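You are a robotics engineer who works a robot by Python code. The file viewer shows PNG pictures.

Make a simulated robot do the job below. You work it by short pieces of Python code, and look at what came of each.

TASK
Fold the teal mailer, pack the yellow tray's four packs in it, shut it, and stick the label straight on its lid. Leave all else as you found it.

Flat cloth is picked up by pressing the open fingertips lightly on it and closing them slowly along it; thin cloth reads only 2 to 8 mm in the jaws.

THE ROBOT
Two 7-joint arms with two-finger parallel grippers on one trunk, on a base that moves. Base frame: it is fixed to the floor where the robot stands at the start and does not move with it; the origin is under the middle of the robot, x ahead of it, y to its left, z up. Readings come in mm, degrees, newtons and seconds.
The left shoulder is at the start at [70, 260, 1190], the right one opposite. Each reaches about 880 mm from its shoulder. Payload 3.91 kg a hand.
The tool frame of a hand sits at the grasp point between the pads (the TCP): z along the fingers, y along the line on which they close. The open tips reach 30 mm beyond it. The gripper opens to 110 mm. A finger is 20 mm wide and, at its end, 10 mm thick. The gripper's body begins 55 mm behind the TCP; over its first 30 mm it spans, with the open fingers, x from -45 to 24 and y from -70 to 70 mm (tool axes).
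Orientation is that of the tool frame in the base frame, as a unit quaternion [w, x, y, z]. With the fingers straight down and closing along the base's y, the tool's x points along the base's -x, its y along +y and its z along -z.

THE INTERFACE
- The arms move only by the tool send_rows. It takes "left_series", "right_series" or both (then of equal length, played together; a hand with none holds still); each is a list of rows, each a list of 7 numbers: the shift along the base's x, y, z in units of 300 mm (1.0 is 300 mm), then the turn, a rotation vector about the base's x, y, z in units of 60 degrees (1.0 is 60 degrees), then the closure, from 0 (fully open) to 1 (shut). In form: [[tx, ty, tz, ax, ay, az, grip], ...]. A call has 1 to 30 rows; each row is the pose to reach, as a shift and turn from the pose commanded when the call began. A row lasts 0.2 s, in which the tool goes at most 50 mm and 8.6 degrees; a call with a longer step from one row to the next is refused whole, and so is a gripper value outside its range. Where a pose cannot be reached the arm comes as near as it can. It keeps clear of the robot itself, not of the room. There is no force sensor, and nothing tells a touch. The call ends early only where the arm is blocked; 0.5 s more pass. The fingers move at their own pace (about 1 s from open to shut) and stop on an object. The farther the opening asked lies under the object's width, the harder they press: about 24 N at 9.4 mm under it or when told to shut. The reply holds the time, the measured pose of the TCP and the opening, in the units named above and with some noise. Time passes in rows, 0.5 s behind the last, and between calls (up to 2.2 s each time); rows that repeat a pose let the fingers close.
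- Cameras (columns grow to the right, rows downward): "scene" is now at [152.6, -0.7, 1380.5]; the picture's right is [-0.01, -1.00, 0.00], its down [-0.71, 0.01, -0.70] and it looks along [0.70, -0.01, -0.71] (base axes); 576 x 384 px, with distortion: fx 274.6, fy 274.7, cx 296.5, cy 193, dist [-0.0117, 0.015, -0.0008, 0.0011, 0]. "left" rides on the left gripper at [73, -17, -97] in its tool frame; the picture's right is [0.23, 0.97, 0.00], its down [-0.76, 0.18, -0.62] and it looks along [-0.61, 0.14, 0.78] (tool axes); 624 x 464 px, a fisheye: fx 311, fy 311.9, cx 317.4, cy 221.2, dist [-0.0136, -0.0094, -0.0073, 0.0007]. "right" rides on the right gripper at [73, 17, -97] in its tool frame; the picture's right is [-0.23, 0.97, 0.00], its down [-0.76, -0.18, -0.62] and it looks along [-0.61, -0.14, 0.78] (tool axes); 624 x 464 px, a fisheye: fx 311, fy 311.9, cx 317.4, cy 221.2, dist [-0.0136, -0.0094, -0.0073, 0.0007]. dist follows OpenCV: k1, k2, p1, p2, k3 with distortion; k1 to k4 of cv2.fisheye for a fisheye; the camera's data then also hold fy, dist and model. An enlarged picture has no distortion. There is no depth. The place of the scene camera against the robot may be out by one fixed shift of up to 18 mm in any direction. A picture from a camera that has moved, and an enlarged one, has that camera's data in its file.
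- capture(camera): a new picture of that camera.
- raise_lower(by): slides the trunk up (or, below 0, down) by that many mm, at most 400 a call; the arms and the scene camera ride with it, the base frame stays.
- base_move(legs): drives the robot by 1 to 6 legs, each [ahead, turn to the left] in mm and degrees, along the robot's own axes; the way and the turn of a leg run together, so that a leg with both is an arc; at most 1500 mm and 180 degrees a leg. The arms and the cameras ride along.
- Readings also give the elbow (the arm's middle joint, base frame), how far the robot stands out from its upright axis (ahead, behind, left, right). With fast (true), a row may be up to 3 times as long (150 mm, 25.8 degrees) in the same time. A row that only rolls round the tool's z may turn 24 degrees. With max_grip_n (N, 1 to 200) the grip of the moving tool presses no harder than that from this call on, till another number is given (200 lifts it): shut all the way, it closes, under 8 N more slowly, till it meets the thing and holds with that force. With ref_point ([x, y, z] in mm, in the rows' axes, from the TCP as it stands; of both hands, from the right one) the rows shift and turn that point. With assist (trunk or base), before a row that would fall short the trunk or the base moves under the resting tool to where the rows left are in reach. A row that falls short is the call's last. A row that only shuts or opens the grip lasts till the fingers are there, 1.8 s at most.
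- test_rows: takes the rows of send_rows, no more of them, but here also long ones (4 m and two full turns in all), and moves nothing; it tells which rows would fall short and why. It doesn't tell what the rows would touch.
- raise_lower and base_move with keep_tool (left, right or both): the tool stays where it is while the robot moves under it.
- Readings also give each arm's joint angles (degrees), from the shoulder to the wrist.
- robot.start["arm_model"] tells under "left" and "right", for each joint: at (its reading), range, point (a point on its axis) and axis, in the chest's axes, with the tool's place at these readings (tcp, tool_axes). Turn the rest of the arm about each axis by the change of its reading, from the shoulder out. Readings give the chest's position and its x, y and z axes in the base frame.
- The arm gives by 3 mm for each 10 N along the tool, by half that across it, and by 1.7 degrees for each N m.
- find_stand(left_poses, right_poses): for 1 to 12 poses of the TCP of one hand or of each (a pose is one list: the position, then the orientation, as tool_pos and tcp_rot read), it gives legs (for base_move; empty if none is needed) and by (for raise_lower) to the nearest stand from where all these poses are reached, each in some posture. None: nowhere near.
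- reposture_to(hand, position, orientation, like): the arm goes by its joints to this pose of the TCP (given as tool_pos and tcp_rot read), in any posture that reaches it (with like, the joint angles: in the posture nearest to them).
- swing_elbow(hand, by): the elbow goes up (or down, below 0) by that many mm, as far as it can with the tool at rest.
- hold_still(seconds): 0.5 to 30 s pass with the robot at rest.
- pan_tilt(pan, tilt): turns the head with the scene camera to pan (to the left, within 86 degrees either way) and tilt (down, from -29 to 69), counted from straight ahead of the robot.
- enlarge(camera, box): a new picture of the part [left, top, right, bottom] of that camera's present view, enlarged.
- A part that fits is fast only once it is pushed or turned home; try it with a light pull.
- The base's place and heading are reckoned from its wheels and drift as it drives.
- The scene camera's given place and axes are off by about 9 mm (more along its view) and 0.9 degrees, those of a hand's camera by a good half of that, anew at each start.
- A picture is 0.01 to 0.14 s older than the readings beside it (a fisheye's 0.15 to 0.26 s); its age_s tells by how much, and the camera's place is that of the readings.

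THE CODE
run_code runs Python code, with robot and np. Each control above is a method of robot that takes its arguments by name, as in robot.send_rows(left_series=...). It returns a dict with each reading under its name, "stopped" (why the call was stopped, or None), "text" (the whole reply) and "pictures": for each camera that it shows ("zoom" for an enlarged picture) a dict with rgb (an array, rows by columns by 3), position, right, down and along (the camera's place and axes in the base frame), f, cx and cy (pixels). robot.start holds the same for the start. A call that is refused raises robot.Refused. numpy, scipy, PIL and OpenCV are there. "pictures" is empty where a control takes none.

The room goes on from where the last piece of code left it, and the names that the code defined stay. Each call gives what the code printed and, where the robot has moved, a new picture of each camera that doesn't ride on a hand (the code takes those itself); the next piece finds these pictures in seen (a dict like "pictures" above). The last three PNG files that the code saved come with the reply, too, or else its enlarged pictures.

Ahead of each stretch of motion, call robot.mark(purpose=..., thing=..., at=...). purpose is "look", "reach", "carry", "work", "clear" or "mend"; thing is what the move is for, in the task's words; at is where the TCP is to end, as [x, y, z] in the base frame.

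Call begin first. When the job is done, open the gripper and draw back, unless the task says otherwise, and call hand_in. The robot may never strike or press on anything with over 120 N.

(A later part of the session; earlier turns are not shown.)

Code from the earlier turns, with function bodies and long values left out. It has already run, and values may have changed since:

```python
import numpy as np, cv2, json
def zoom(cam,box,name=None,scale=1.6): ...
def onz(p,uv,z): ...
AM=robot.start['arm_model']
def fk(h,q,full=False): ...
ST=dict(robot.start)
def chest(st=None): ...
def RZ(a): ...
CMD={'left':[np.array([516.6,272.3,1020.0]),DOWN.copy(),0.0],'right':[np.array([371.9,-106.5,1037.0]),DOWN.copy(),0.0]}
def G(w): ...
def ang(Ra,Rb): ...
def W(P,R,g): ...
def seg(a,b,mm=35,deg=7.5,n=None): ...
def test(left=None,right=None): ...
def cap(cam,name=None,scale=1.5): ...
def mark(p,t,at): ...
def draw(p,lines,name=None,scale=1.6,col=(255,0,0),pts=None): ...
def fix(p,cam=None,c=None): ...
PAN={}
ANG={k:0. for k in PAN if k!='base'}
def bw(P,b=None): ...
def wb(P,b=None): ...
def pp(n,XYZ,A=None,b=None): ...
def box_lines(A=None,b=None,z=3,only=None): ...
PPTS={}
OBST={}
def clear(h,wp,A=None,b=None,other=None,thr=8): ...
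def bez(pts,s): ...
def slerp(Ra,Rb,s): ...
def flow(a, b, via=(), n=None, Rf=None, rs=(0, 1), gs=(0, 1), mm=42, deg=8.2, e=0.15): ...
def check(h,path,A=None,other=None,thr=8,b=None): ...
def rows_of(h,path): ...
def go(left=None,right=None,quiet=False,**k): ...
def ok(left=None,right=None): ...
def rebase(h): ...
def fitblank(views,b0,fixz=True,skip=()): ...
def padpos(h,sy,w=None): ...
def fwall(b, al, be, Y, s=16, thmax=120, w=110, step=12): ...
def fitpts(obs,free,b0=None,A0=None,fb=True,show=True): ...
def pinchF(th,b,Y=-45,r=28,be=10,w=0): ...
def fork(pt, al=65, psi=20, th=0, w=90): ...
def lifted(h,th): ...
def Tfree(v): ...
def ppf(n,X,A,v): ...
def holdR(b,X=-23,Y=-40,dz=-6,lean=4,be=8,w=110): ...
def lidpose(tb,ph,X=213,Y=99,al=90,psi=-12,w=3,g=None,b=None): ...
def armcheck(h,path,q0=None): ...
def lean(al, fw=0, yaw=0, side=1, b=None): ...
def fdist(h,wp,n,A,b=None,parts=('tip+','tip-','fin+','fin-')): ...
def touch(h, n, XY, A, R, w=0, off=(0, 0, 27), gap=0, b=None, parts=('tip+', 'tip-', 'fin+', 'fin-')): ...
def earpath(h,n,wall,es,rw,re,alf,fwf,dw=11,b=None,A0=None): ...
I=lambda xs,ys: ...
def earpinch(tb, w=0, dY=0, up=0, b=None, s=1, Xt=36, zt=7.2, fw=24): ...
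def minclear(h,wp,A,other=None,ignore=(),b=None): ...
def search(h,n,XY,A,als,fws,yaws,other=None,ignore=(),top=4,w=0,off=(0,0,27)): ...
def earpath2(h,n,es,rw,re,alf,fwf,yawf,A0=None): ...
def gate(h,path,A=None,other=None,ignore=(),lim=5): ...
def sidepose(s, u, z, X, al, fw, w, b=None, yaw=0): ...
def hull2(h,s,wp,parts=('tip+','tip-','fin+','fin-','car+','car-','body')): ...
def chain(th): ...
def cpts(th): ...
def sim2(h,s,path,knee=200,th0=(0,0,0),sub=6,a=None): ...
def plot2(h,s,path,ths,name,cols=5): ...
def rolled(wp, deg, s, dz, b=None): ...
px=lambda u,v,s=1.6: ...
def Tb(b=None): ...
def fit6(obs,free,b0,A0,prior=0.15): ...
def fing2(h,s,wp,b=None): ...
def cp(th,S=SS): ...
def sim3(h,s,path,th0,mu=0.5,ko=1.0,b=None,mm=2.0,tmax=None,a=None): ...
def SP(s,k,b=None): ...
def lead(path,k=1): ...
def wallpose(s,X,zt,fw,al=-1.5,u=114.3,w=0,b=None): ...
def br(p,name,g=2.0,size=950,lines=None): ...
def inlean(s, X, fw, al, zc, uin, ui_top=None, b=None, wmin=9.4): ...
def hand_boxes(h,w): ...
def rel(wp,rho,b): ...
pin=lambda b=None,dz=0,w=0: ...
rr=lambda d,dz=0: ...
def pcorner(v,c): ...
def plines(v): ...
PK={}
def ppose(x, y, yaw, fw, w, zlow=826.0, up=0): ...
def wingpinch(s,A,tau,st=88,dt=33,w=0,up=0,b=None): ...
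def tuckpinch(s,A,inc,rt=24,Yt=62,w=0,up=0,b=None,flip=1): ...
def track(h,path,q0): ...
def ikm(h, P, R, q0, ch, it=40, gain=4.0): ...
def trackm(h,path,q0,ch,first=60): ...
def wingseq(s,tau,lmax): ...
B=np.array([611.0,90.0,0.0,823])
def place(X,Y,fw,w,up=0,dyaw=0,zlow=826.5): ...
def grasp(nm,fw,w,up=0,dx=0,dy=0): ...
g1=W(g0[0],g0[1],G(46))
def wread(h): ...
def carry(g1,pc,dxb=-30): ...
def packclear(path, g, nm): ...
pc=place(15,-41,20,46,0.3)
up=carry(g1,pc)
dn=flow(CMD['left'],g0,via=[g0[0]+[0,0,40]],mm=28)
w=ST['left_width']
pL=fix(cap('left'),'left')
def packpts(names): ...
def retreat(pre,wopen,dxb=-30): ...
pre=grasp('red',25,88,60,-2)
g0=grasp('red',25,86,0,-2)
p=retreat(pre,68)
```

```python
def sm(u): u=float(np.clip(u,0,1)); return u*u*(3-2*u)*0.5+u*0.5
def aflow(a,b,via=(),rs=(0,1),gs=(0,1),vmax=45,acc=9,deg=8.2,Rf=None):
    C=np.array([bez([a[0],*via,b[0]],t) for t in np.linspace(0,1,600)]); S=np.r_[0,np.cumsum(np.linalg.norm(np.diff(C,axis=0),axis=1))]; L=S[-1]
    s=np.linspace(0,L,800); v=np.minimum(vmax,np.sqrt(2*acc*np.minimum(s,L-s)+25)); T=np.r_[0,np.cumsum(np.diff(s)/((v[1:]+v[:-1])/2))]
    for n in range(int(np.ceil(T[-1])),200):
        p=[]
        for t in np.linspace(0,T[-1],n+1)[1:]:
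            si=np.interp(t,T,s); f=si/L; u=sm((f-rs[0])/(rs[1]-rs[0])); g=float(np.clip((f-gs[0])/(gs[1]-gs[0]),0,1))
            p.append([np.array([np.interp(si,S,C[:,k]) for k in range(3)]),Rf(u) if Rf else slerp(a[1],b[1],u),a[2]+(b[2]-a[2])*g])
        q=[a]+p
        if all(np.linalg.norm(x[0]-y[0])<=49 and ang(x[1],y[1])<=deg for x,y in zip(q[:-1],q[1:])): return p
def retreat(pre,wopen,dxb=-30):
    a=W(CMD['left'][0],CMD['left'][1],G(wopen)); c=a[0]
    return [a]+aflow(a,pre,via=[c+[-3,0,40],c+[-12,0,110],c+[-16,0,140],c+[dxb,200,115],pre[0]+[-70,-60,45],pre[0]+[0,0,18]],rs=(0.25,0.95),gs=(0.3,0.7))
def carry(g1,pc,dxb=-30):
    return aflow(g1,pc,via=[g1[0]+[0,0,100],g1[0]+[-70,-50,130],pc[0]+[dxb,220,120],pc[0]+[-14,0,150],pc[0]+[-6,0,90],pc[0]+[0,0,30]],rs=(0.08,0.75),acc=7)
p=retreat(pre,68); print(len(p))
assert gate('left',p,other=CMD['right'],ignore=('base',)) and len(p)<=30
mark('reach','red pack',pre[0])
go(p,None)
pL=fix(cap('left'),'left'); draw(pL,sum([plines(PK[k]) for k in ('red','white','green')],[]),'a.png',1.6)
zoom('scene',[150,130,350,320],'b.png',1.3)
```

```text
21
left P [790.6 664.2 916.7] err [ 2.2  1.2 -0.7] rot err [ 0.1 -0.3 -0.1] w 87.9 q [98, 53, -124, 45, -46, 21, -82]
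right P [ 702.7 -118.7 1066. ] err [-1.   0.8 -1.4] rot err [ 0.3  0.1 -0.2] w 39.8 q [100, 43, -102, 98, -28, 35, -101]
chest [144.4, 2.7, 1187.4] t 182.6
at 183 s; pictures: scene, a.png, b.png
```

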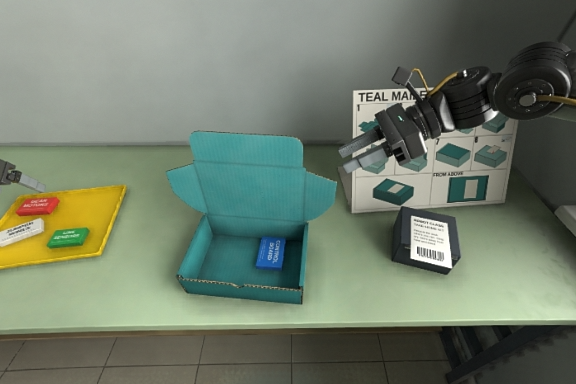

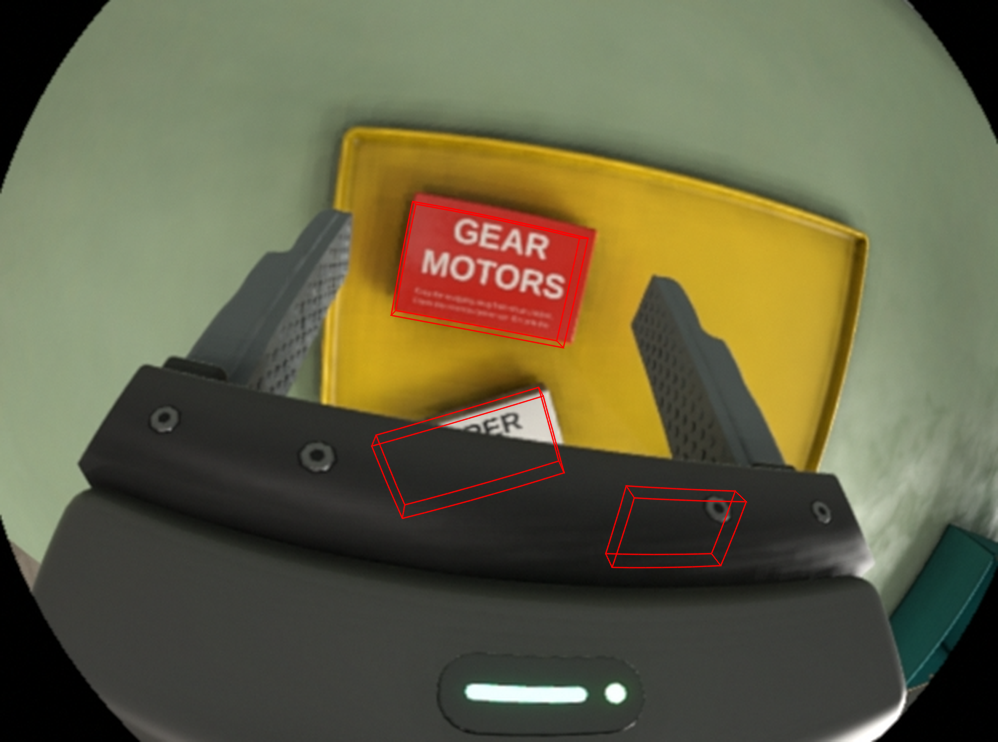

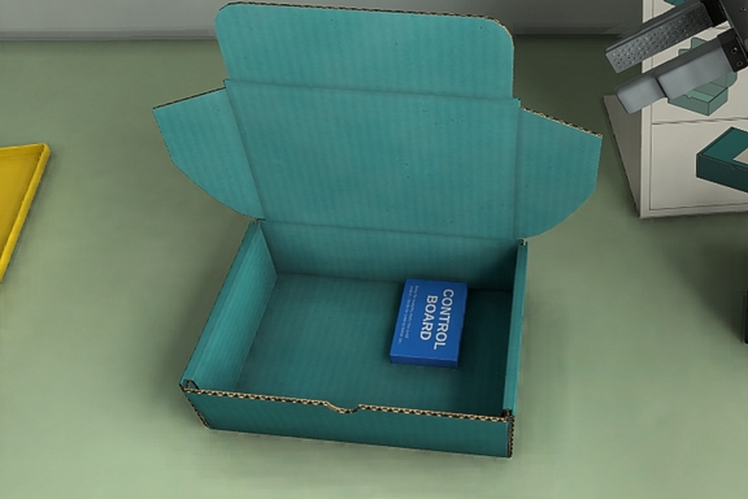

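```python
zb=fix(zoom('scene',[150,130,350,320]),'scene')
print(np.round(wb(onz(zb,np.array([px(u,v,1.3) for u,v in((405,279),(467,283),(458,362),(390,357))]),835.3))))
c=bw([27.5,-40,0]); PK['blue']=np.array([c[0],c[1],B[2],76.6,54.6,12.3,823])
OBST['packs']=packpts(['green','white','blue'])
g0=grasp('red',25,86,0,-3,-1); g1=W(g0[0],g0[1],G(64))
pc=place(20,41,25,64,0.5); up=carry(g1,pc); dn=aflow(CMD['left'],g0,via=[g0[0]+[0,0,30]],vmax=28,acc=14)
print(len(dn),len(up)); check('left',dn+up+[W(pc[0],pc[1],G(82))],other=CMD['right'],thr=10); packclear(up,g1,'red')
assert gate('left',dn+up,other=CMD['right'],ignore=('base',),lim=4) and ok(dn+up)
mark('reach','red pack',g0[0])
go(dn+[g1],None)
w=ST['left_width']; print('w',w)
assert 68<w<77
mark('carry','red pack',pc[0])
go(up,None)
pL=fix(cap('left'),'left'); draw(pL,box_lines(only=['base']),'a.png',1.4)
```

```text
[[ 68. -11.  15.]
 [ 69. -67.  15.]
 [-10. -69.  15.]
 [-10. -13.  15.]]
4 21
left near: {'tip+/packs': (2.7, 25), 'tip+/base': (4.1, 24), 'tip-/base': (4.1, 24), 'tip+/table': (6.0, 3), 'tip-/table': (6.0, 3), 'body/topL': (6.5, 24), 'body/inL': (6.5, 24)}
pack-box [395, 390, 380, 362, 334, 299, 260, 220, 178, 137, 97, 63, 47, 43, 34, 20, 17, 29, 31, 30, 29] end corners [[46.0, 78.0, 4.0], [46.0, 6.0, 4.0], [-0.0, 6.0, 4.0], [-0.0, 78.0, 4.0]]
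every row is in reach
left P [789.4 663.2 856. ] err [ 1.9  1.2 -1.4] rot err [ 0.  -0.2  0.1] w 72.9 q [89, 52, -122, 41, -39, 22, -80]
right P [ 702.8 -118.7 1065.9] err [-0.9  0.8 -1.5] rot err [ 0.3  0.  -0.4] w 39.8 q [100, 43, -102, 98, -28, 35, -101]
chest [144.4, 2.7, 1187.4] t 184.4
w 72.9
left P [642.7 131.8 857.6] err [ 2.2  1.3 -0.8] rot err [-0.  -0.1  0.1] w 72.9 q [96, 17, -118, 119, -65, -32, 2]
right P [ 702.9 -119.  1065.9] err [-0.8  0.5 -1.5] rot err [ 0.3  0.  -0.4] w 39.8 q [100, 43, -102, 98, -28, 35, -101]
chest [144.5, 2.0, 1188.1] t 189.2
at 189 s; pictures: scene, a.png
```

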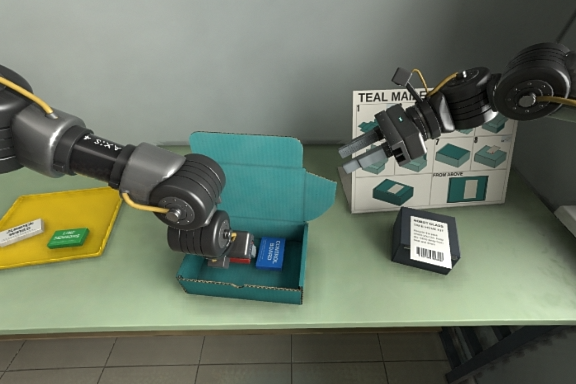

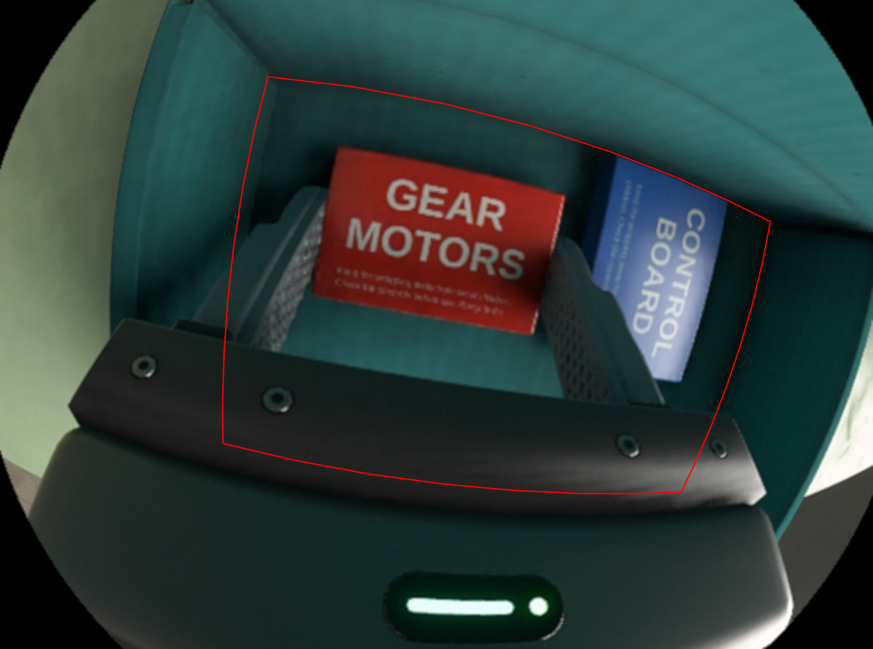

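```python
c=bw([24,42,0]); PK['red']=np.array([c[0],c[1],B[2],46.9,72.9,14.8,823])
OBST['packs']=packpts(['green','blue'])
pre=grasp('white',13,92,55); g0=grasp('white',13,90,0)
p=retreat(pre,81); print(len(p))
check('left',p+seg(pre,g0),other=CMD['right'],thr=10)
assert gate('left',p,other=CMD['right'],ignore=('base','packs')) and len(p)<=30 and ok(p+seg(pre,g0))
mark('reach','white pack',pre[0])
go(p,None)
pL=fix(cap('left'),'left'); 
def tips(h,wp):
    w=110*(1-wp[2]); return [np.array([[x,s*y,30] for x,y in((-10,w/2),(10,w/2),(10,w/2+10),(-10,w/2+10),(-10,w/2))])@wp[1].T+wp[0] for s in(1,-1)]
draw(pL,sum([plines(PK[k]) for k in ('white','green')],[])+tips('left',g0),'a.png',1.6)
zoom('scene',[150,130,350,320],'b.png',1.3)
```

```text
19
left near: {'tip+/packs': (3.2, 0), 'tip+/base': (4.1, 0), 'tip-/base': (4.1, 0), 'tip+/table': (6.0, 20), 'tip-/table': (6.0, 20), 'body/topL': (6.5, 0), 'body/inL': (6.5, 0), 'tip-/tray': (8.0, 20)}
every row is in reach
left P [717.8 648.7 910.4] err [ 3.   0.  -2.1] rot err [0.1 0.  0.1] w 92.2 q [102, 57, -123, 59, -63, 10, -53]
right P [ 702.8 -118.6 1066. ] err [-0.9  0.9 -1.4] rot err [ 0.3  0.  -0.4] w 39.8 q [100, 43, -102, 98, -28, 35, -101]
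chest [145.1, 1.2, 1189.5] t 194.2
at 194 s; pictures: scene, a.png, b.png
```

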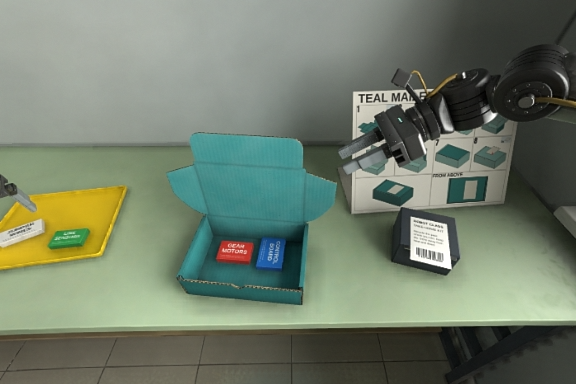

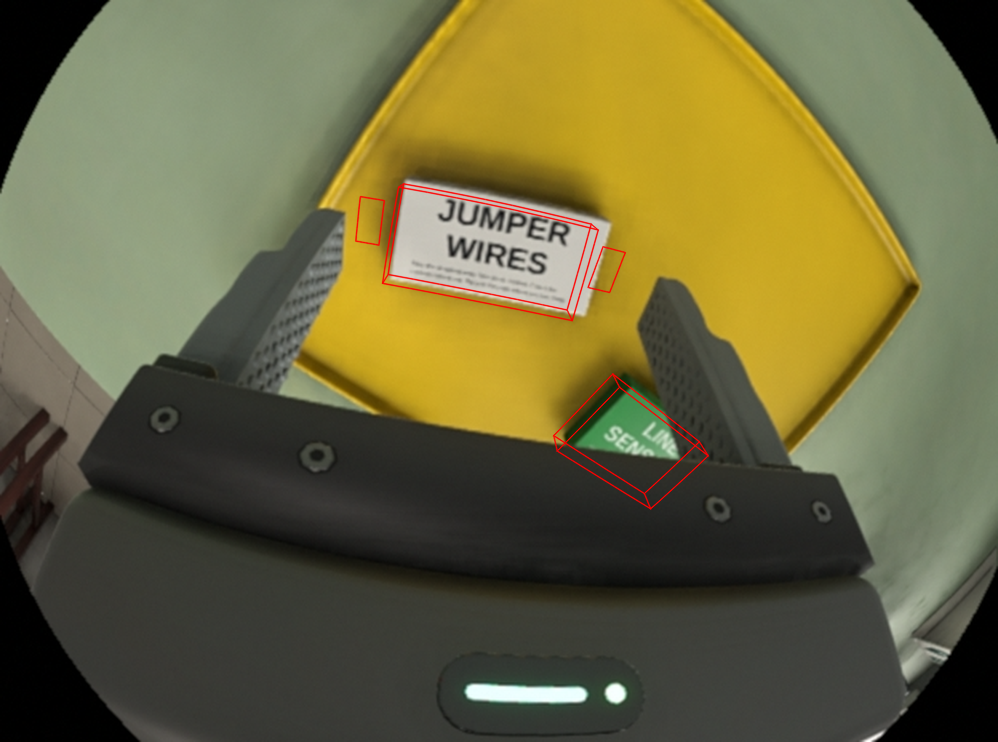

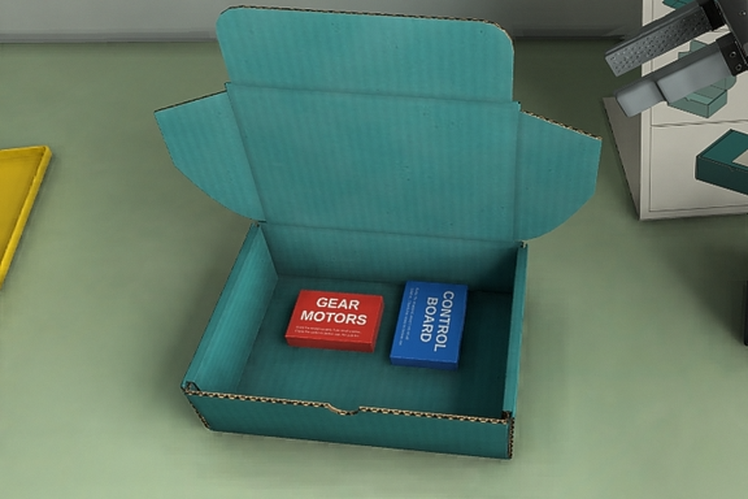

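```python
Q=onz(pL,np.array([px(*u) for u in((404,179),(610,222),(585,312),(388,272))]),836)
v=PK['white']; print(np.round((Q-np.r_[v[:2],0])@RZ(v[2]),1))
loc=(Q-np.r_[v[:2],0])@RZ(v[2]); d=loc.mean(0)
c=np.r_[v[:2],0]+RZ(v[2])@np.array([d[0]*0.6,d[1],0]); v[0],v[1]=c[:2]; v[4]=81.5
OBST['packs']=packpts(['green','blue','red'])
g0=grasp('white',13,93,0,0,0); g0[0]+=[-1.5,-0.5,0]; g1=W(g0[0],g0[1],G(72))
pc=place(-37,-41,13,72,0.5); up=carry(g1,pc,dxb=0); dn=aflow(CMD['left'],g0,via=[g0[0]+[0,0,30]],vmax=28,acc=14)
print(len(dn),len(up)); check('left',dn+up+[W(pc[0],pc[1],G(90))],other=CMD['right'],thr=10); packclear(up,g1,'white')
```

```text
[[ 22.9  37.9 836. ]
 [ 23.8 -43.6 836. ]
 [-14.9 -44.1 836. ]
 [-14.7  37.8 836. ]]
4 22
left near: {'tip+/base': (4.6, 25), 'tip-/base': (4.6, 25), 'tip+/table': (6.0, 3), 'tip-/table': (6.0, 3), 'tip-/tray': (8.6, 3), 'fin+/topR': (9.0, 26), 'fin+/inR': (9.0, 26)}
pack-box [372, 367, 356, 337, 309, 274, 237, 202, 165, 130, 104, 74, 50, 46, 42, 39, 28, 21, 22, 22, 21, 21] end corners [[-16.0, -1.0, 4.0], [-16.0, -82.0, 4.0], [-55.0, -82.0, 4.0], [-55.0, -1.0, 4.0]]
at 194 s; pictures: none, as the robot has not moved
```

```python
g0[0]+=[1,0.6,0]; g1=W(g0[0],g0[1],G(72))
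pc=place(-40,-41,13,72,0.5); up=carry(g1,pc,dxb=0); dn=aflow(CMD['left'],g0,via=[g0[0]+[0,0,30]],vmax=28,acc=14)
assert gate('left',dn+up,other=CMD['right'],ignore=('base',),lim=4) and ok(dn+up)
mark('reach','white pack',g0[0])
go(dn+[g1],None)
w=ST['left_width']; print('w',w)
assert 76<w<86
mark('carry','white pack',pc[0])
go(up,None)
pL=fix(cap('left'),'left'); draw(pL,box_lines(only=['base']),'a.png',1.4)
```

```text
every row is in reach
left P [721.1 647.6 856.3] err [ 3.   0.  -1.2] rot err [0.1 0.  0.1] w 78.5 q [96, 55, -127, 57, -54, 12, -50]
right P [ 702.8 -118.7 1065.9] err [-0.9  0.8 -1.5] rot err [ 0.3  0.  -0.4] w 39.8 q [100, 43, -102, 98, -28, 35, -101]
chest [144.3, 0.7, 1187.8] t 196.1
w 78.5
left P [578.8  56.6 857.8] err [ 2.   1.4 -0.7] rot err [ 0.1  0.1 -0.1] w 78.5 q [96, 4, -115, 117, -69, -17, 15]
right P [ 703.  -118.9 1065.8] err [-0.7  0.6 -1.6] rot err [ 0.3  0.  -0.4] w 39.8 q [100, 43, -102, 98, -28, 35, -101]
chest [144.5, 0.4, 1188.1] t 200.9
at 201 s; pictures: scene, a.png
```

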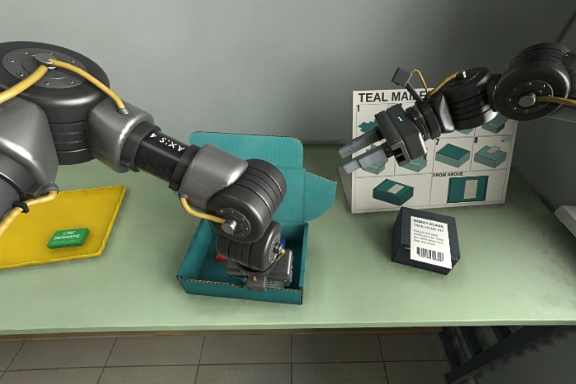

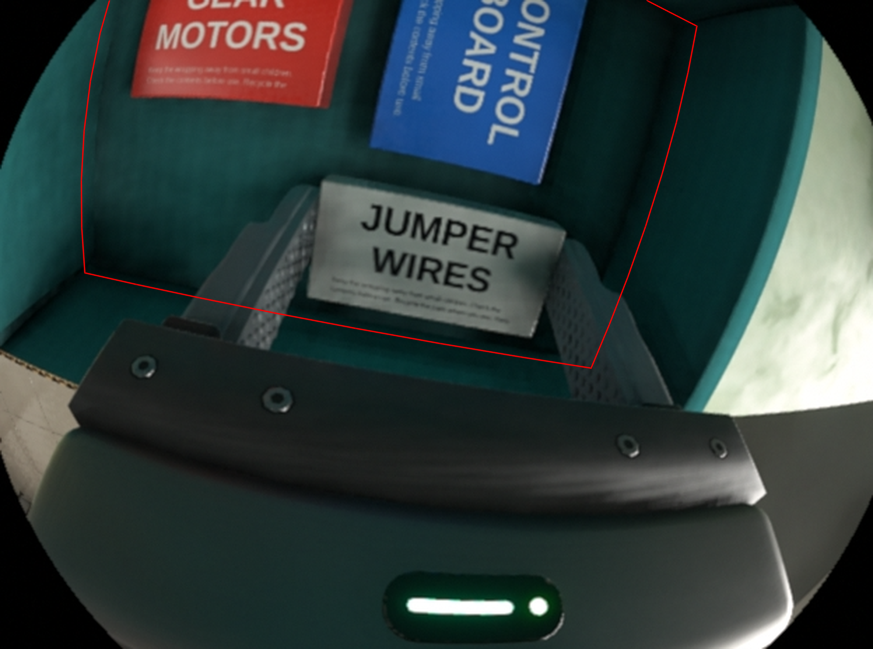

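```python
c=bw([-37,-40,0]); PK['white']=np.array([c[0],c[1],B[2],39.3,78.6,12.9,823])
OBST['packs']=packpts(['white','blue','red'])
def retreat2(pre,wopen):
    a=W(CMD['left'][0],CMD['left'][1],G(wopen)); c=a[0]
    return [a]+aflow(a,pre,via=[c+[0,0,40],c+[0,0,110],c+[0,0,140],c+[10,200,115],pre[0]+[-40,-60,45],pre[0]+[0,0,18]],rs=(0.25,0.95),gs=(0.3,0.7))
pre=grasp('green',13,88,55,2,-2); g0=grasp('green',13,86,0,2,-2)
p=retreat2(pre,88); print(len(p))
check('left',p+seg(pre,g0),other=CMD['right'],thr=10)
assert gate('left',p,other=CMD['right'],ignore=('base','packs')) and len(p)<=30 and ok(p+seg(pre,g0))
mark('reach','green pack',pre[0])
go(p,None)
pL=fix(cap('left'),'left'); 
draw(pL,sum([plines(PK[k]) for k in ('green',)],[])+tips('left',g0),'a.png',1.6)
zoom('scene',[150,130,350,320],'b.png',1.3)
```

```text
18
left near: {'tip-/packs': (3.7, 0), 'tip+/base': (4.0, 0), 'tip-/base': (4.0, 0), 'tip+/packs': (5.7, 0), 'tip+/table': (6.0, 19), 'tip-/table': (6.0, 19)}
every row is in reach
left P [700.  529.9 912.4] err [ 3.2  1.7 -0.1] rot err [ 0.1 -0.1  0.2] w 88.7 q [106, 61, -120, 87, -63, 2, -58]
right P [ 702.7 -118.8 1066. ] err [-1.   0.7 -1.4] rot err [ 0.3  0.1 -0.2] w 39.8 q [100, 43, -102, 98, -28, 35, -101]
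chest [145.5, 1.5, 1190.6] t 205.3
at 205 s; pictures: scene, a.png, b.png
```

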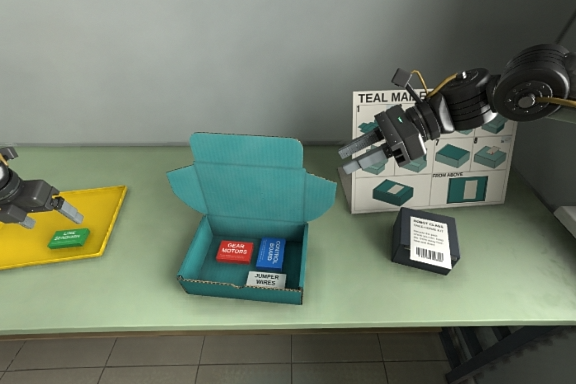

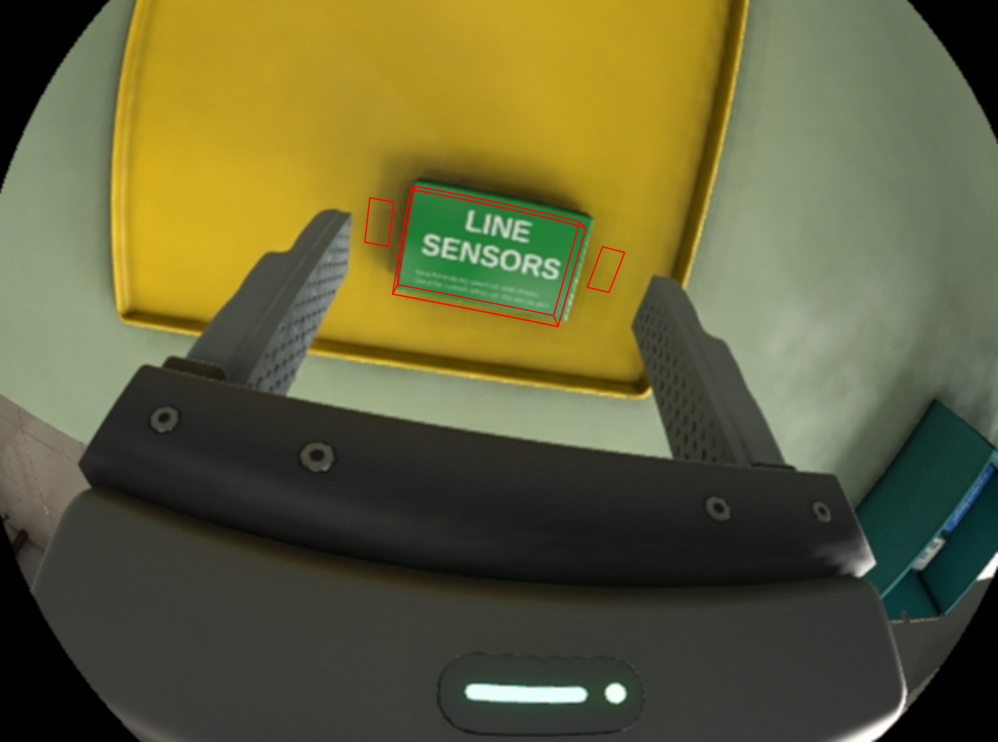

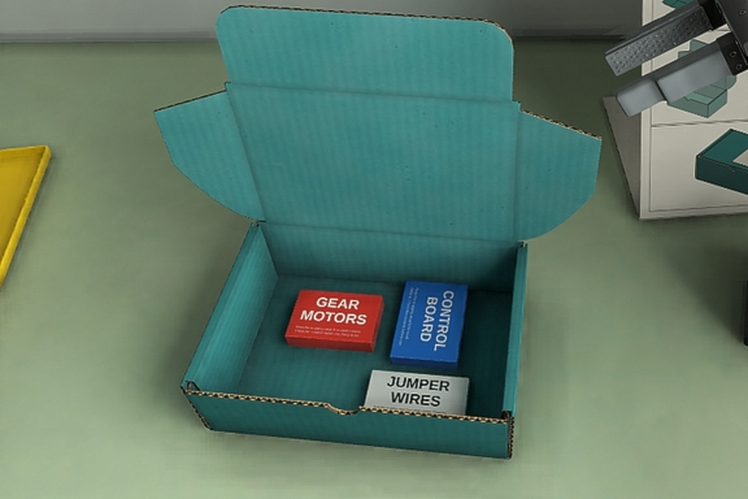

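```python
zb=fix(zoom('scene',[150,130,350,320]),'scene')
print('white',np.round(wb(onz(zb,np.array([px(u,v,1.3) for u,v in((372,370),(469,376))]),836))))
print('red',np.round(wb(onz(zb,np.array([px(u,v,1.3) for u,v in((300,290),(384,295),(373,341),(286,336))]),838))))
g0=grasp('green',13,86,0,1,-2.5); g1=W(g0[0],g0[1],G(60))
PK['green'][:2]+=[3,-1.5]
pc=place(-34,51,13,60,0.5); up=carry(g1,pc,dxb=0); dn=aflow(CMD['left'],g0,via=[g0[0]+[0,0,30]],vmax=28,acc=14)
up=aflow(g1,pc,via=[g1[0]+[0,0,100],g1[0]+[-50,-50,130],pc[0]+[10,170,120],pc[0]+[0,0,150],pc[0]+[0,0,90],pc[0]+[0,0,30]],rs=(0.08,0.7),acc=7)
print(len(dn),len(up)); check('left',dn+up+[W(pc[0],pc[1],G(78))],other=CMD['right'],thr=10); packclear(up,g1,'green')
```

```text
white [[-22.   0.  16.]
 [-20. -79.  16.]]
red [[47. 80. 18.]
 [49.  5. 18.]
 [ 3.  4. 18.]
 [ 1. 78. 18.]]
4 17
left near: {'tip+/packs': (2.7, 21), 'tip+/base': (4.0, 20), 'tip-/base': (4.0, 20), 'fin-/topL': (5.0, 21), 'fin-/inL': (5.0, 21), 'tip+/table': (6.0, 3), 'tip-/table': (6.0, 3), 'tip-/topL': (6.3, 16), 'tip-/inL': (6.3, 16), 'car-/topL': (8.0, 21), 'car-/inL': (8.0, 21), 'fin-/feL': (9.5, 21)}
pack-box [270, 263, 251, 232, 203, 167, 131, 102, 85, 54, 41, 26, 10, 21, 24, 23, 22] end corners [[-11.0, 86.0, 4.0], [-11.0, 17.0, 4.0], [-54.0, 17.0, 4.0], [-54.0, 86.0, 4.0]]
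at 205 s; pictures: 580_zoom.png
```

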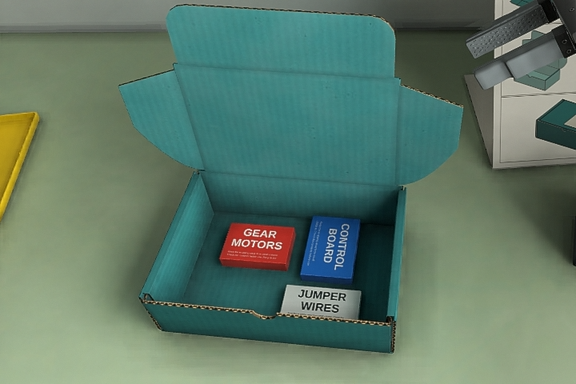

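```python
pc=place(-34,50,13,60,0.5)
up=aflow(g1,pc,via=[g1[0]+[0,0,100],g1[0]+[-50,-50,130],pc[0]+[10,130,125],pc[0]+[0,-25,160],pc[0]+[0,-12,100],pc[0]+[0,0,35]],rs=(0.08,0.65),acc=7)
print(len(dn),len(up)); check('left',dn+up,other=CMD['right'],thr=10); packclear(up,g1,'green')
assert gate('left',dn+up,other=CMD['right'],ignore=('base',),lim=4) and ok(dn+up)
mark('reach','green pack',g0[0])
go(dn+[g1],None)
w=ST['left_width']; print('w',w)
assert 64<w<75
mark('carry','green pack',pc[0])
go(up,None)
pL=fix(cap('left'),'left'); draw(pL,box_lines(only=['base']),'a.png',1.4)
```

```text
4 18
left near: {'tip+/base': (4.0, 21), 'tip-/base': (4.0, 21), 'tip+/table': (6.0, 3), 'tip-/table': (6.0, 3)}
pack-box [270, 263, 252, 234, 207, 172, 136, 105, 86, 67, 53, 46, 29, 24, 26, 24, 23, 22] end corners [[-11.0, 85.0, 4.0], [-11.0, 16.0, 4.0], [-54.0, 16.0, 4.0], [-54.0, 85.0, 4.0]]
every row is in reach
left P [698.7 528.5 856.6] err [ 2.8  0.9 -0.9] rot err [ 0.1 -0.1  0.3] w 68.0 q [100, 60, -123, 85, -55, 0, -57]
right P [ 702.9 -118.7 1065.9] err [-0.8  0.8 -1.5] rot err [ 0.3  0.  -0.4] w 39.8 q [100, 43, -102, 98, -28, 35, -101]
chest [144.7, 1.3, 1189.2] t 207.1
w 68.0
left P [597.6 144.5 856.9] err [ 4.6 -0.4 -1.6] rot err [ 0.1 -0.   0.1] w 68.0 q [96, 19, -116, 122, -67, -20, 4]
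right P [ 703.  -118.9 1065.8] err [-0.7  0.6 -1.6] rot err [ 0.3  0.  -0.4] w 39.8 q [100, 43, -103, 98, -28, 35, -102]
chest [145.0, 1.9, 1192.4] t 211.1
at 211 s; pictures: scene, a.png
```

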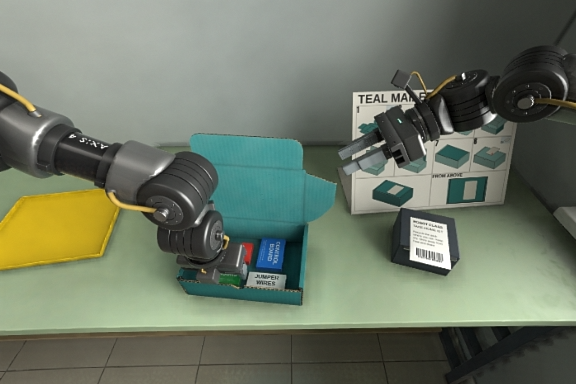

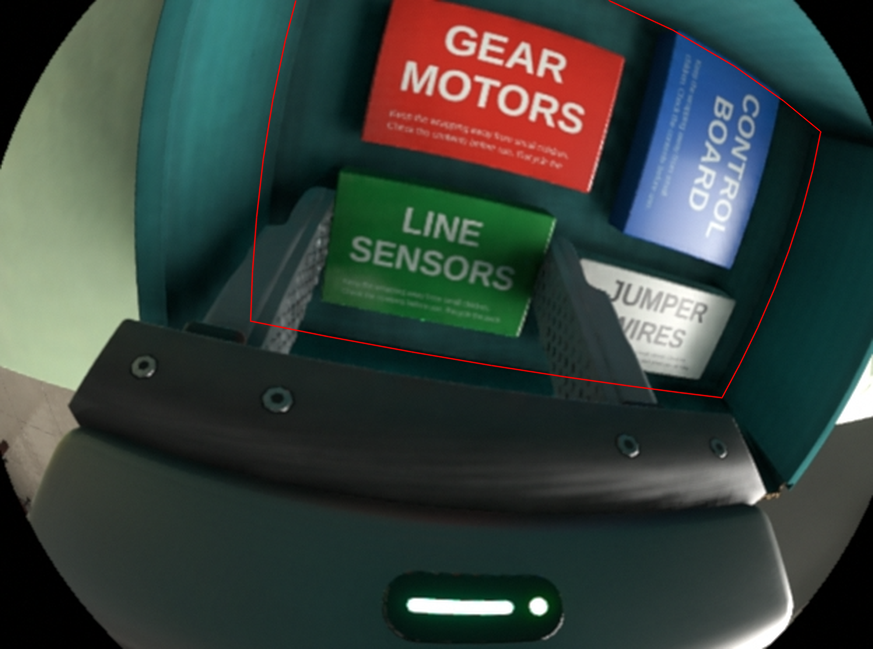

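```python
import time
print(AM['left']['range']); print(AM['right']['range']); print(np.round(AM['left']['axis'],2)); print(np.round(AM['left']['point'])); print(AM['left']['at'],AM['left']['tcp'])
print({k:ST[k] for k in ST if 'trunk' in k or 'stands' in k or 'base' in k})
zoom('scene',[345,130,520,215],'a.png',1.7)
```

```text
[[-66.0, 170.0], [-23.0, 147.0], [-147.0, 147.0], [2.0, 144.0], [-84.0, 84.0], [-115.0, 115.0], [-172.0, 172.0]]
[[-66.0, 170.0], [-23.0, 147.0], [-147.0, 147.0], [2.0, 144.0], [-84.0, 84.0], [-115.0, 115.0], [-172.0, 172.0]]
[[ 0.  -1.  -0. ]
 [-0.4 -0.   0.9]
 [-0.8 -0.6 -0.3]
 [ 0.2  0.2 -1. ]
 [-0.9 -0.4 -0.3]
 [-0.4  0.9  0. ]
 [ 0.  -0.   1. ]]
[[ 70. 188.   0.]
 [ 70. 260.   0.]
 [155. 328.  34.]
 [372. 461. 111.]
 [497. 264.  95.]
 [516. 272.  20.]
 [516. 272. -35.]]
[111.52, 36.55, -105.14, 104.81, -83.65, 16.07, 156.9] [516.4, 272.2, -169.9]
{'trunk travel left (down, up)': [-699.0, 241.0], 'stands out': [620.0, 284.0, 430.0, 573.0]}
at 211 s; pictures: a.png
```

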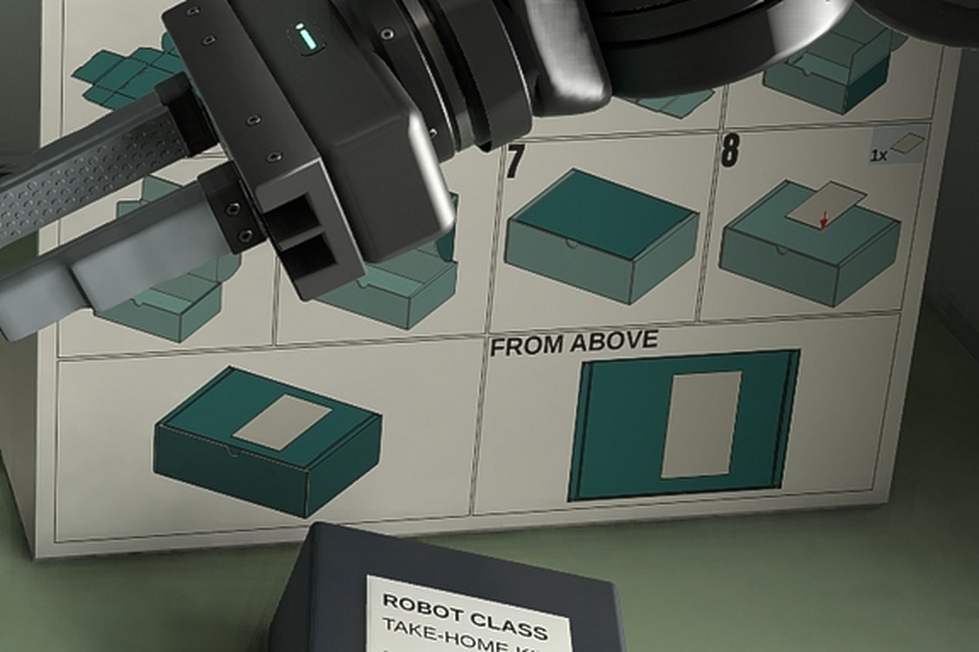

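```python
def AA(**k): A=dict(ANG); A.update(k); return A
c0,C0=chest()
def chs(dx=0,dy=0,dz=0): return (c0+[dx,dy,dz],C0)
def best_margin(h,path,ch,q0=None):
    q=np.array(ST[h+'_joint angles'] if q0 is None else q0,float)
    P,R=fk(h,q); a=W(ch[1]@P+ch[0],ch[1]@R,0); pre=seg(a,path[0],60,15)
    m0,qs=trackm(h,pre,q,ch,first=20); m,qs=trackm(h,path,qs[-1],ch,first=80)
    return m,qs
def wingpath(s,tau,st=95,dt=30,amax=95,th=40):
    n='wingL' if s>0 else 'wingR'
    As=[AA(**{n:a}) for a in np.linspace(0,amax,8)]+[AA(**{n:amax,'lid':l}) for l in np.linspace(ANG['lid'],th+90-ANG['back'],5)[1:]]
    return [wingpinch(s,A,tau,st,dt) for A in As]
t0=time.time()
for tau in(20,35,50):
  for dx in(0,-100,-200,-300):
    row=[]
    for dz in(0,-150):
        ms=[best_margin(h,wingpath(s,tau),chs(dx,0,dz))[0] for h,s in(('left',1),('right',-1))]
        row.append([ (round(m[0]),round(m[:8].min()),round(m[9]),round(m[-1])) for m in ms])
    print(tau,dx,row)
print(time.time()-t0)
```

```text
20 0 [[(26, 18, 6, -253), (32, 18, 6, -119)], [(19, 17, 8, -97), (30, 18, 15, -19)]]
20 -100 [[(13, 13, 23, 16), (29, 15, 14, -20)], [(-38, -38, 22, 10), (21, 14, 17, 4)]]
20 -200 [[(-82, -82, 18, 36), (-55, -55, 16, 8)], [(-81, -299, 22, 30), (-54, -75, 14, 11)]]
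20 -300 [[(-127, -181, -444, -575), (-103, -214, 5, 12)], [(-138, -183, -327, -525), (-107, -193, 1, 12)]]
35 0 [[(31, 16, -13, -279), (40, 14, -35, -259)], [(26, 16, -18, -280), (36, 16, 5, -109)]]
35 -100 [[(17, 17, 19, 10), (37, 12, 5, -155)], [(5, 5, 19, -65), (34, 14, 11, -55)]]
35 -200 [[(-32, -1014, -1164, -1153), (13, 12, 11, -11)], [(-39, -609, -936, -1081), (5, 5, 14, 3)]]
35 -300 [[(-112, -112, 28, 19), (-63, -174, 9, 12)], [(-119, -119, 31, 28), (-72, -227, 8, 11)]]
50 0 [[(36, 8, -282, -84), (40, 2, -155, -357)], [(34, 10, -93, -296), (41, 12, -39, -214)]]
50 -100 [[(22, 15, -7, 1), (43, 7, -61, -252)], [(17, 15, 12, -303), (44, 11, 0, -192)]]
50 -200 [[(-32, -32, 26, -379), (30, 7, 1, -98)], [(-42, -784, -1052, -1052), (26, 10, 7, -90)]]
50 -300 [[(-112, -627, -1149, -1258), (-59, -1243, -1209, -1090)], [(-118, -786, -1073, -1131), (-53, -53, 11, 11)]]
21.710533618927002
at 211 s; pictures: none, as the robot has not moved
```

```python
def wingseq(db,th=38,amax=98,n1=12,n2=6,lift=0):
    As=[];bs=[]
    for i in range(n1+n2+1):
        f=min(1,i/n1); g=max(0,(i-n1)/n2); u=sm(np.clip((i-n1*0.25)/(n1*0.75+n2),0,1))
        As.append(AA(wingL=amax*f,wingR=amax*f,lid=ANG['lid']+(th+90-ANG['back']-ANG['lid'])*g)); bs.append(B+np.r_[np.array(db)*u,0])
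    return As,bs
t0=time.time()
for tau in(15,25):
  for db in((0,0,6.4),(50,-40,6.4),(50,-80,6.4),(100,0,6.4),(100,-40,6.4),(100,-80,6.4),(150,-40,6.4)):
    As,bs=wingseq(db,n1=8,n2=4); row=[]
    for dz in(0,-120):
        ms=[best_margin(h,[wingpinch(s,A,tau,98,32,b=b) for A,b in zip(As,bs)],chs(0,0,dz))[0] for h,s in(('left',1),('right',-1))]
        row.append([ (round(m[:9].min()),round(m[10]),round(m[11]),round(m[-1])) for m in ms])
    print(tau,db,row)
print(time.time()-t0)
```

```text
15 (0, 0, 6.4) [[(18, 7, -8, -101), (19, 13, 4, -43)], [(17, 10, -10, -80), (19, 18, 12, 2)]]
15 (50, -40, 6.4) [[(18, 19, 11, 4), (19, 19, 13, 2)], [(17, 21, 11, 3), (19, 21, 19, 11)]]
15 (50, -80, 6.4) [[(19, 19, 15, 6), (19, 20, 15, 6)], [(18, 21, 14, 7), (19, 21, 17, 9)]]
15 (100, 0, 6.4) [[(18, 21, 19, 12), (18, 17, 13, 7)], [(17, 21, 19, 11), (16, 19, 17, 11)]]
15 (100, -40, 6.4) [[(18, 21, 18, 10), (19, 20, 17, 10)], [(17, 21, 20, 13), (18, 22, 20, 16)]]
15 (100, -80, 6.4) [[(18, 21, 17, 10), (19, 21, 18, 11)], [(17, 21, 20, 16), (18, 22, 21, 17)]]
15 (150, -40, 6.4) [[(18, 23, 22, 17), (18, 22, 20, 15)], [(16, 22, 22, 19), (17, 22, 22, 19)]]
25 (0, 0, 6.4) [[(17, 2, -65, -197), (18, 5, -28, -141)], [(17, 2, -55, -125), (18, 13, 4, -38)]]
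25 (50, -40, 6.4) [[(17, 13, 7, -89), (18, 13, 3, -74)], [(17, 14, 5, -8), (18, 18, 12, 0)]]
25 (50, -80, 6.4) [[(17, 15, 7, -66), (18, 15, 7, -72)], [(17, 16, 9, 3), (18, 19, 12, 2)]]
25 (100, 0, 6.4) [[(17, 18, 12, -53), (17, 13, 6, -15)], [(17, 19, 13, 7), (18, 16, 11, 3)]]
25 (100, -40, 6.4) [[(17, 17, 11, -24), (18, 16, 10, 0)], [(17, 19, 15, 9), (18, 19, 16, 7)]]
25 (100, -80, 6.4) [[(17, 17, 11, 0), (18, 17, 11, 0)], [(17, 19, 16, 9), (18, 20, 16, 10)]]
25 (150, -40, 6.4) [[(18, 20, 16, 6), (17, 18, 14, 6)], [(17, 21, 19, 13), (17, 20, 18, 12)]]
28.712808847427368
at 211 s; pictures: none, as the robot has not moved
```

```python
OBST['packs']=packpts(['white'])[:2]*0
db=(100,-50,6.4)
As,bs=wingseq(db,n1=10,n2=4)
def checkseq(pl,pr,As,bs,thr=16,skip=()):
    for h,p,o in(('left',pl,pr),('right',pr,pl)):
        if p is None: continue
        worst={}
        for i,wp in enumerate(p):
            for k,d in clear(h,wp,As[i] if isinstance(As,list) else As,bs[i] if isinstance(bs,list) else bs,None if o is None else o[min(i,len(o)-1)],thr).items():
                if k[:3] in('tip','fin') and k.split('/')[1] in skip: continue
                if k not in worst or d<worst[k][0]: worst[k]=(d,i)
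        print(h,dict(sorted(worst.items(),key=lambda kv:kv[1][0])))
for tau,st,dt in((16,102,34),(18,100,34),(20,98,34),(18,102,30)):
    print(tau,st,dt)
    checkseq([wingpinch(1,A,tau,st,dt,w=3,b=b) for A,b in zip(As,bs)],[wingpinch(-1,A,tau,st,dt,w=3,b=b) for A,b in zip(As,bs)],As,bs,20,('wingL','wingR'))
```

```text
16 102 34
left {'cam/tuck': (17.9, 10)}
right {'cam/tuck': (17.9, 10)}
18 100 34
left {'cam/tuck': (18.1, 10)}
right {'cam/tuck': (18.1, 10)}
20 98 34
left {'cam/tuck': (18.4, 10)}
right {'cam/tuck': (18.4, 10)}
18 102 30
left {'tip+/lid': (17.5, 10), 'cam/tuck': (18.7, 10), 'tip-/lid': (19.1, 0)}
right {'tip-/lid': (17.2, 10), 'cam/tuck': (18.7, 10), 'tip+/lid': (19.0, 0)}
at 211 s; pictures: none, as the robot has not moved
```

```python
A1,b1=As[-1],bs[-1]
qe={}
for h,s in(('left',1),('right',-1)):
    m,qs=best_margin(h,[wingpinch(s,A,18,100,34,b=b) for A,b in zip(As,bs)],chs()); qe[h]=qs[-1]; print(h,m.round(),qs[0].round(),qs[-1].round())
def lidA(th,t=0,wing=90): return AA(wingL=wing,wingR=wing,lid=th+90-ANG['back'],tuck=t)
for flip in(1,-1):
  for inc in(0,12):
    p=[tuckpinch(-1,lidA(45,t),inc,35,76,b=b1,flip=flip) for t in np.linspace(0,96,9)]
    m,qs=best_margin('right',p,chs(),qe['right']); print(flip,inc,m.round(),qs[0].round(),qs[-1].round(),'cam dir',p[0][1][:,0].round(1),p[-1][1][:,0].round(1), 'turn',round(ang(wingpinch(-1,A1,18,100,34,b=b1)[1],p[0][1])))
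    checkseq(None,p,[lidA(45,t) for t in np.linspace(0,96,9)],b1,20,('tuck',))
for al,fw in((0,0),(30,0),(30,15),(45,0),(45,15),(20,25)):
    R=lean(al,fw,b=b1); ths=np.linspace(30,90,7)
    p=[touch('left','lid',(146.5+70,20),lidA(th,50),R,b=b1) for th in ths]
    m,qs=best_margin('left',p,chs(),qe['left']); print(al,fw,m.round(),qs[0].round())
    checkseq(p,None,[lidA(th,0 if th<46 else 50) for th in ths],b1,15,('lid',))
```

```text
left [25. 25. 25. 25. 25. 24. 23. 22. 21. 20. 19. 21. 20. 16.  7.] [ 115.   31. -122.   87.  -59.   35. -126.] [ 114.   -4. -138.  127.  -77.  -50.   57.]
right [31. 30. 29. 28. 27. 25. 24. 23. 22. 21. 19. 21. 20. 16.  7.] [ 113.   18. -113.   96.  -53.   23.  -89.] [ 114.  -15. -134.  118.  -77.  -41.   58.]
1 0 [-265. -267. -268. -268. -270. -272. -275. -278. -282.] [ 100.  -12. -147.  101.  -84. -115.   66.] [  91.  -10. -147.   93.  -84. -115.  -30.] cam dir [-0.7  0.   0.7] [-0.6  0.  -0.8] turn 120
right {'fin-/wingR': (-2.5, 8), 'tip-/wingR': (1.2, 8), 'wrist/stand': (4.4, 8), 'fin+/wingR': (10.7, 8), 'tip+/wingR': (10.8, 8)}
1 12 [-255. -238. -223. -212. -206. -206. -210. -219. -230.] [ 108.  -18. -147.  112.  -84. -115.   67.] [  89.   -8. -147.   96.  -84. -115.  -43.] cam dir [-0.7  0.2  0.7] [-0.6  0.2 -0.8] turn 114
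right {'wrist/stand': (-27.9, 8), 'fin-/wingR': (-1.2, 8), 'tip-/wingR': (2.4, 8), 'tip+/wingR': (12.1, 8), 'fin+/wingR': (12.2, 8)}
-1 0 [44. 43. 43. 43. 44. 45. 45. 43. 42.] [ 71.  43. -92. 100.   1.  33.  25.] [  72.   40. -105.   94.   14.   36.  -70.] cam dir [ 0.7 -0.  -0.7] [ 0.6 -0.   0.8] turn 123
right {'fin+/wingR': (-2.5, 8), 'tip+/wingR': (1.2, 8), 'wrist/stand': (4.4, 8), 'fin-/wingR': (10.7, 8), 'tip-/wingR': (10.8, 8)}
-1 12 [34. 33. 33. 33. 35. 37. 40. 44. 47.] [ 76.  46. -95. 110.  -2.  16.  27.] [  63.   41. -100.   96.   23.   32.  -72.] cam dir [ 0.7 -0.2 -0.7] [ 0.6 -0.2  0.8] turn 115
right {'wrist/stand': (-27.9, 8), 'fin+/wingR': (-1.2, 8), 'tip+/wingR': (2.4, 8), 'tip-/wingR': (12.1, 8), 'fin-/wingR': (12.2, 8)}
0 0 [17. 19. 20. 21. 22. 22. 23.] [ 110.   -6. -128.   59.  -64.   37.  -24.]
left {}
30 0 [35. 36. 36. 37. 37. 37. 37.] [ 102.   18. -112.   73.  -47.   31.  -23.]
left {'side/lid': (6.4, 0), 'side/tuck': (6.4, 0), 'body/lid': (12.9, 0), 'body/wingL': (12.9, 0)}
30 15 [38. 38. 39. 39. 39. 39. 39.] [ 102.   24. -109.   89.  -42.   10.  -23.]
left {'side/tuck': (-10.3, 0), 'side/lid': (-5.0, 0), 'body/wingL': (-0.0, 0), 'body/lid': (0.1, 0), 'house/tuck': (5.6, 0), 'neck/tuck': (6.0, 0), 'house/lid': (6.5, 0), 'body/tuck': (7.1, 0), 'house/wingL': (11.3, 0), 'car-/lid': (13.9, 0)}
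45 0 [39. 40. 41. 41. 42. 42. 42.] [  96.   26. -108.   76.  -36.   34.  -24.]
left {'side/lid': (0.3, 0), 'side/wingL': (1.7, 0), 'side/tuck': (4.8, 0), 'body/lid': (5.9, 0), 'body/wingL': (5.9, 0)}
45 15 [41. 42. 42. 43. 43. 43. 43.] [  95.   31. -106.   88.  -30.   16.  -30.]
left {'side/lid': (-13.5, 0), 'side/tuck': (-13.4, 0), 'side/wingL': (-7.7, 0), 'body/lid': (-3.1, 0), 'body/wingL': (-2.8, 0), 'house/lid': (3.3, 0), 'house/wingL': (4.3, 0), 'house/tuck': (4.5, 0), 'neck/tuck': (7.4, 0), 'body/tuck': (7.6, 0), 'car-/lid': (10.5, 0), 'car+/lid': (13.4, 0)}
20 25 [36. 36. 36. 36. 36. 37. 37.] [ 104.   21. -111.   96.  -47.   -7.  -18.]
left {'neck/tuck': (-10.1, 0), 'side/tuck': (-8.9, 1), 'house/tuck': (-8.7, 0), 'body/lid': (-7.4, 0), 'body/tuck': (-6.8, 0), 'body/wingL': (-6.4, 0), 'side/lid': (-0.2, 0), 'car-/lid': (3.6, 0), 'car+/lid': (4.0, 0), 'car+/tuck': (4.2, 0), 'car-/tuck': (4.2, 0), 'fin+/tuck': (7.2, 0), 'fin-/tuck': (7.2, 0), 'house/lid': (9.2, 0)}
at 211 s; pictures: none, as the robot has not moved
```

```python
TAU,STt,DT=18,99,34
preL=wingpinch(1,ANG,TAU,STt,DT,w=26,up=48); preR=wingpinch(-1,ANG,TAU,STt,DT,w=26,up=48)
a=W(CMD['left'][0],CMD['left'][1],G(77)); c=a[0]
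pl=[a]+aflow(a,preL,via=[c+[0,0,50],c+[0,0,130],c+[10,40,210],preL[0]+[-45,10,35],preL[0]+[0,3,15]],rs=(0.3,0.95),gs=(0.3,0.8),vmax=35)
pr=aflow(CMD['right'],preR,via=[(CMD['right'][0]+preR[0])/2+[0,0,12]],vmax=12)
pr=[CMD['right']]*(len(pl)-len(pr))+pr
print(len(pl),preL[0].round(),preR[0].round()); print([np.round(q[0]).tolist() for q in pl])
checkseq(pl,pr,ANG,B,20)
print(ok(pl,pr))
As,bs=wingseq((110,-40,6.4),th=38,n1=13,n2=6)
fl=[wingpinch(1,A,TAU,STt,DT,b=b) for A,b in zip(As,bs)]; fr=[wingpinch(-1,A,TAU,STt,DT,b=b) for A,b in zip(As,bs)]
print(test(pl[::3]+[pl[-1]]+fl,pr[::3]+[pr[-1]]+fr)['text'])
```

```text
29 [ 730.  245. 1065.] [ 692.  -83. 1065.]
[[593.0, 145.0, 858.0], [593.0, 145.0, 862.0], [593.0, 145.0, 866.0], [593.0, 145.0, 873.0], [593.0, 145.0, 881.0], [593.0, 146.0, 891.0], [594.0, 146.0, 902.0], [594.0, 148.0, 916.0], [595.0, 150.0, 930.0], [597.0, 153.0, 945.0], [599.0, 156.0, 960.0], [602.0, 161.0, 974.0], [606.0, 166.0, 988.0], [611.0, 172.0, 1001.0], [616.0, 178.0, 1014.0], [623.0, 185.0, 1026.0], [630.0, 192.0, 1037.0], [639.0, 200.0, 1047.0], [648.0, 208.0, 1056.0], [658.0, 216.0, 1064.0], [670.0, 224.0, 1071.0], [682.0, 231.0, 1075.0], [693.0, 237.0, 1078.0], [704.0, 242.0, 1079.0], [713.0, 245.0, 1078.0], [721.0, 246.0, 1075.0], [726.0, 246.0, 1072.0], [729.0, 246.0, 1068.0], [730.0, 245.0, 1065.0]]
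left {'tip+/base': (4.0, 0), 'tip-/base': (4.0, 0), 'fin-/topL': (5.8, 5), 'fin-/inL': (5.8, 5), 'tip+/table': (7.0, 0), 'tip-/table': (7.0, 0), 'tip-/inL': (7.2, 8), 'tip-/topL': (7.2, 8), 'car-/topL': (8.6, 0), 'car-/inL': (8.6, 0), 'fin-/feL': (10.3, 5), 'body/topL': (11.7, 0), 'body/inL': (11.7, 0), 'tip-/feL': (12.1, 7), 'fin-/outL': (12.3, 5), 'body/outL': (12.3, 0), 'tip-/outL': (12.8, 8), 'car-/outL': (13.0, 0), 'car-/feL': (13.8, 0), 'body/front': (14.9, 0), 'body/feL': (15.1, 0), 'side/front': (18.0, 0)}
right {}
every row is in reach
True
every row is in reach
every row is in reach
at 211 s; pictures: scene
```

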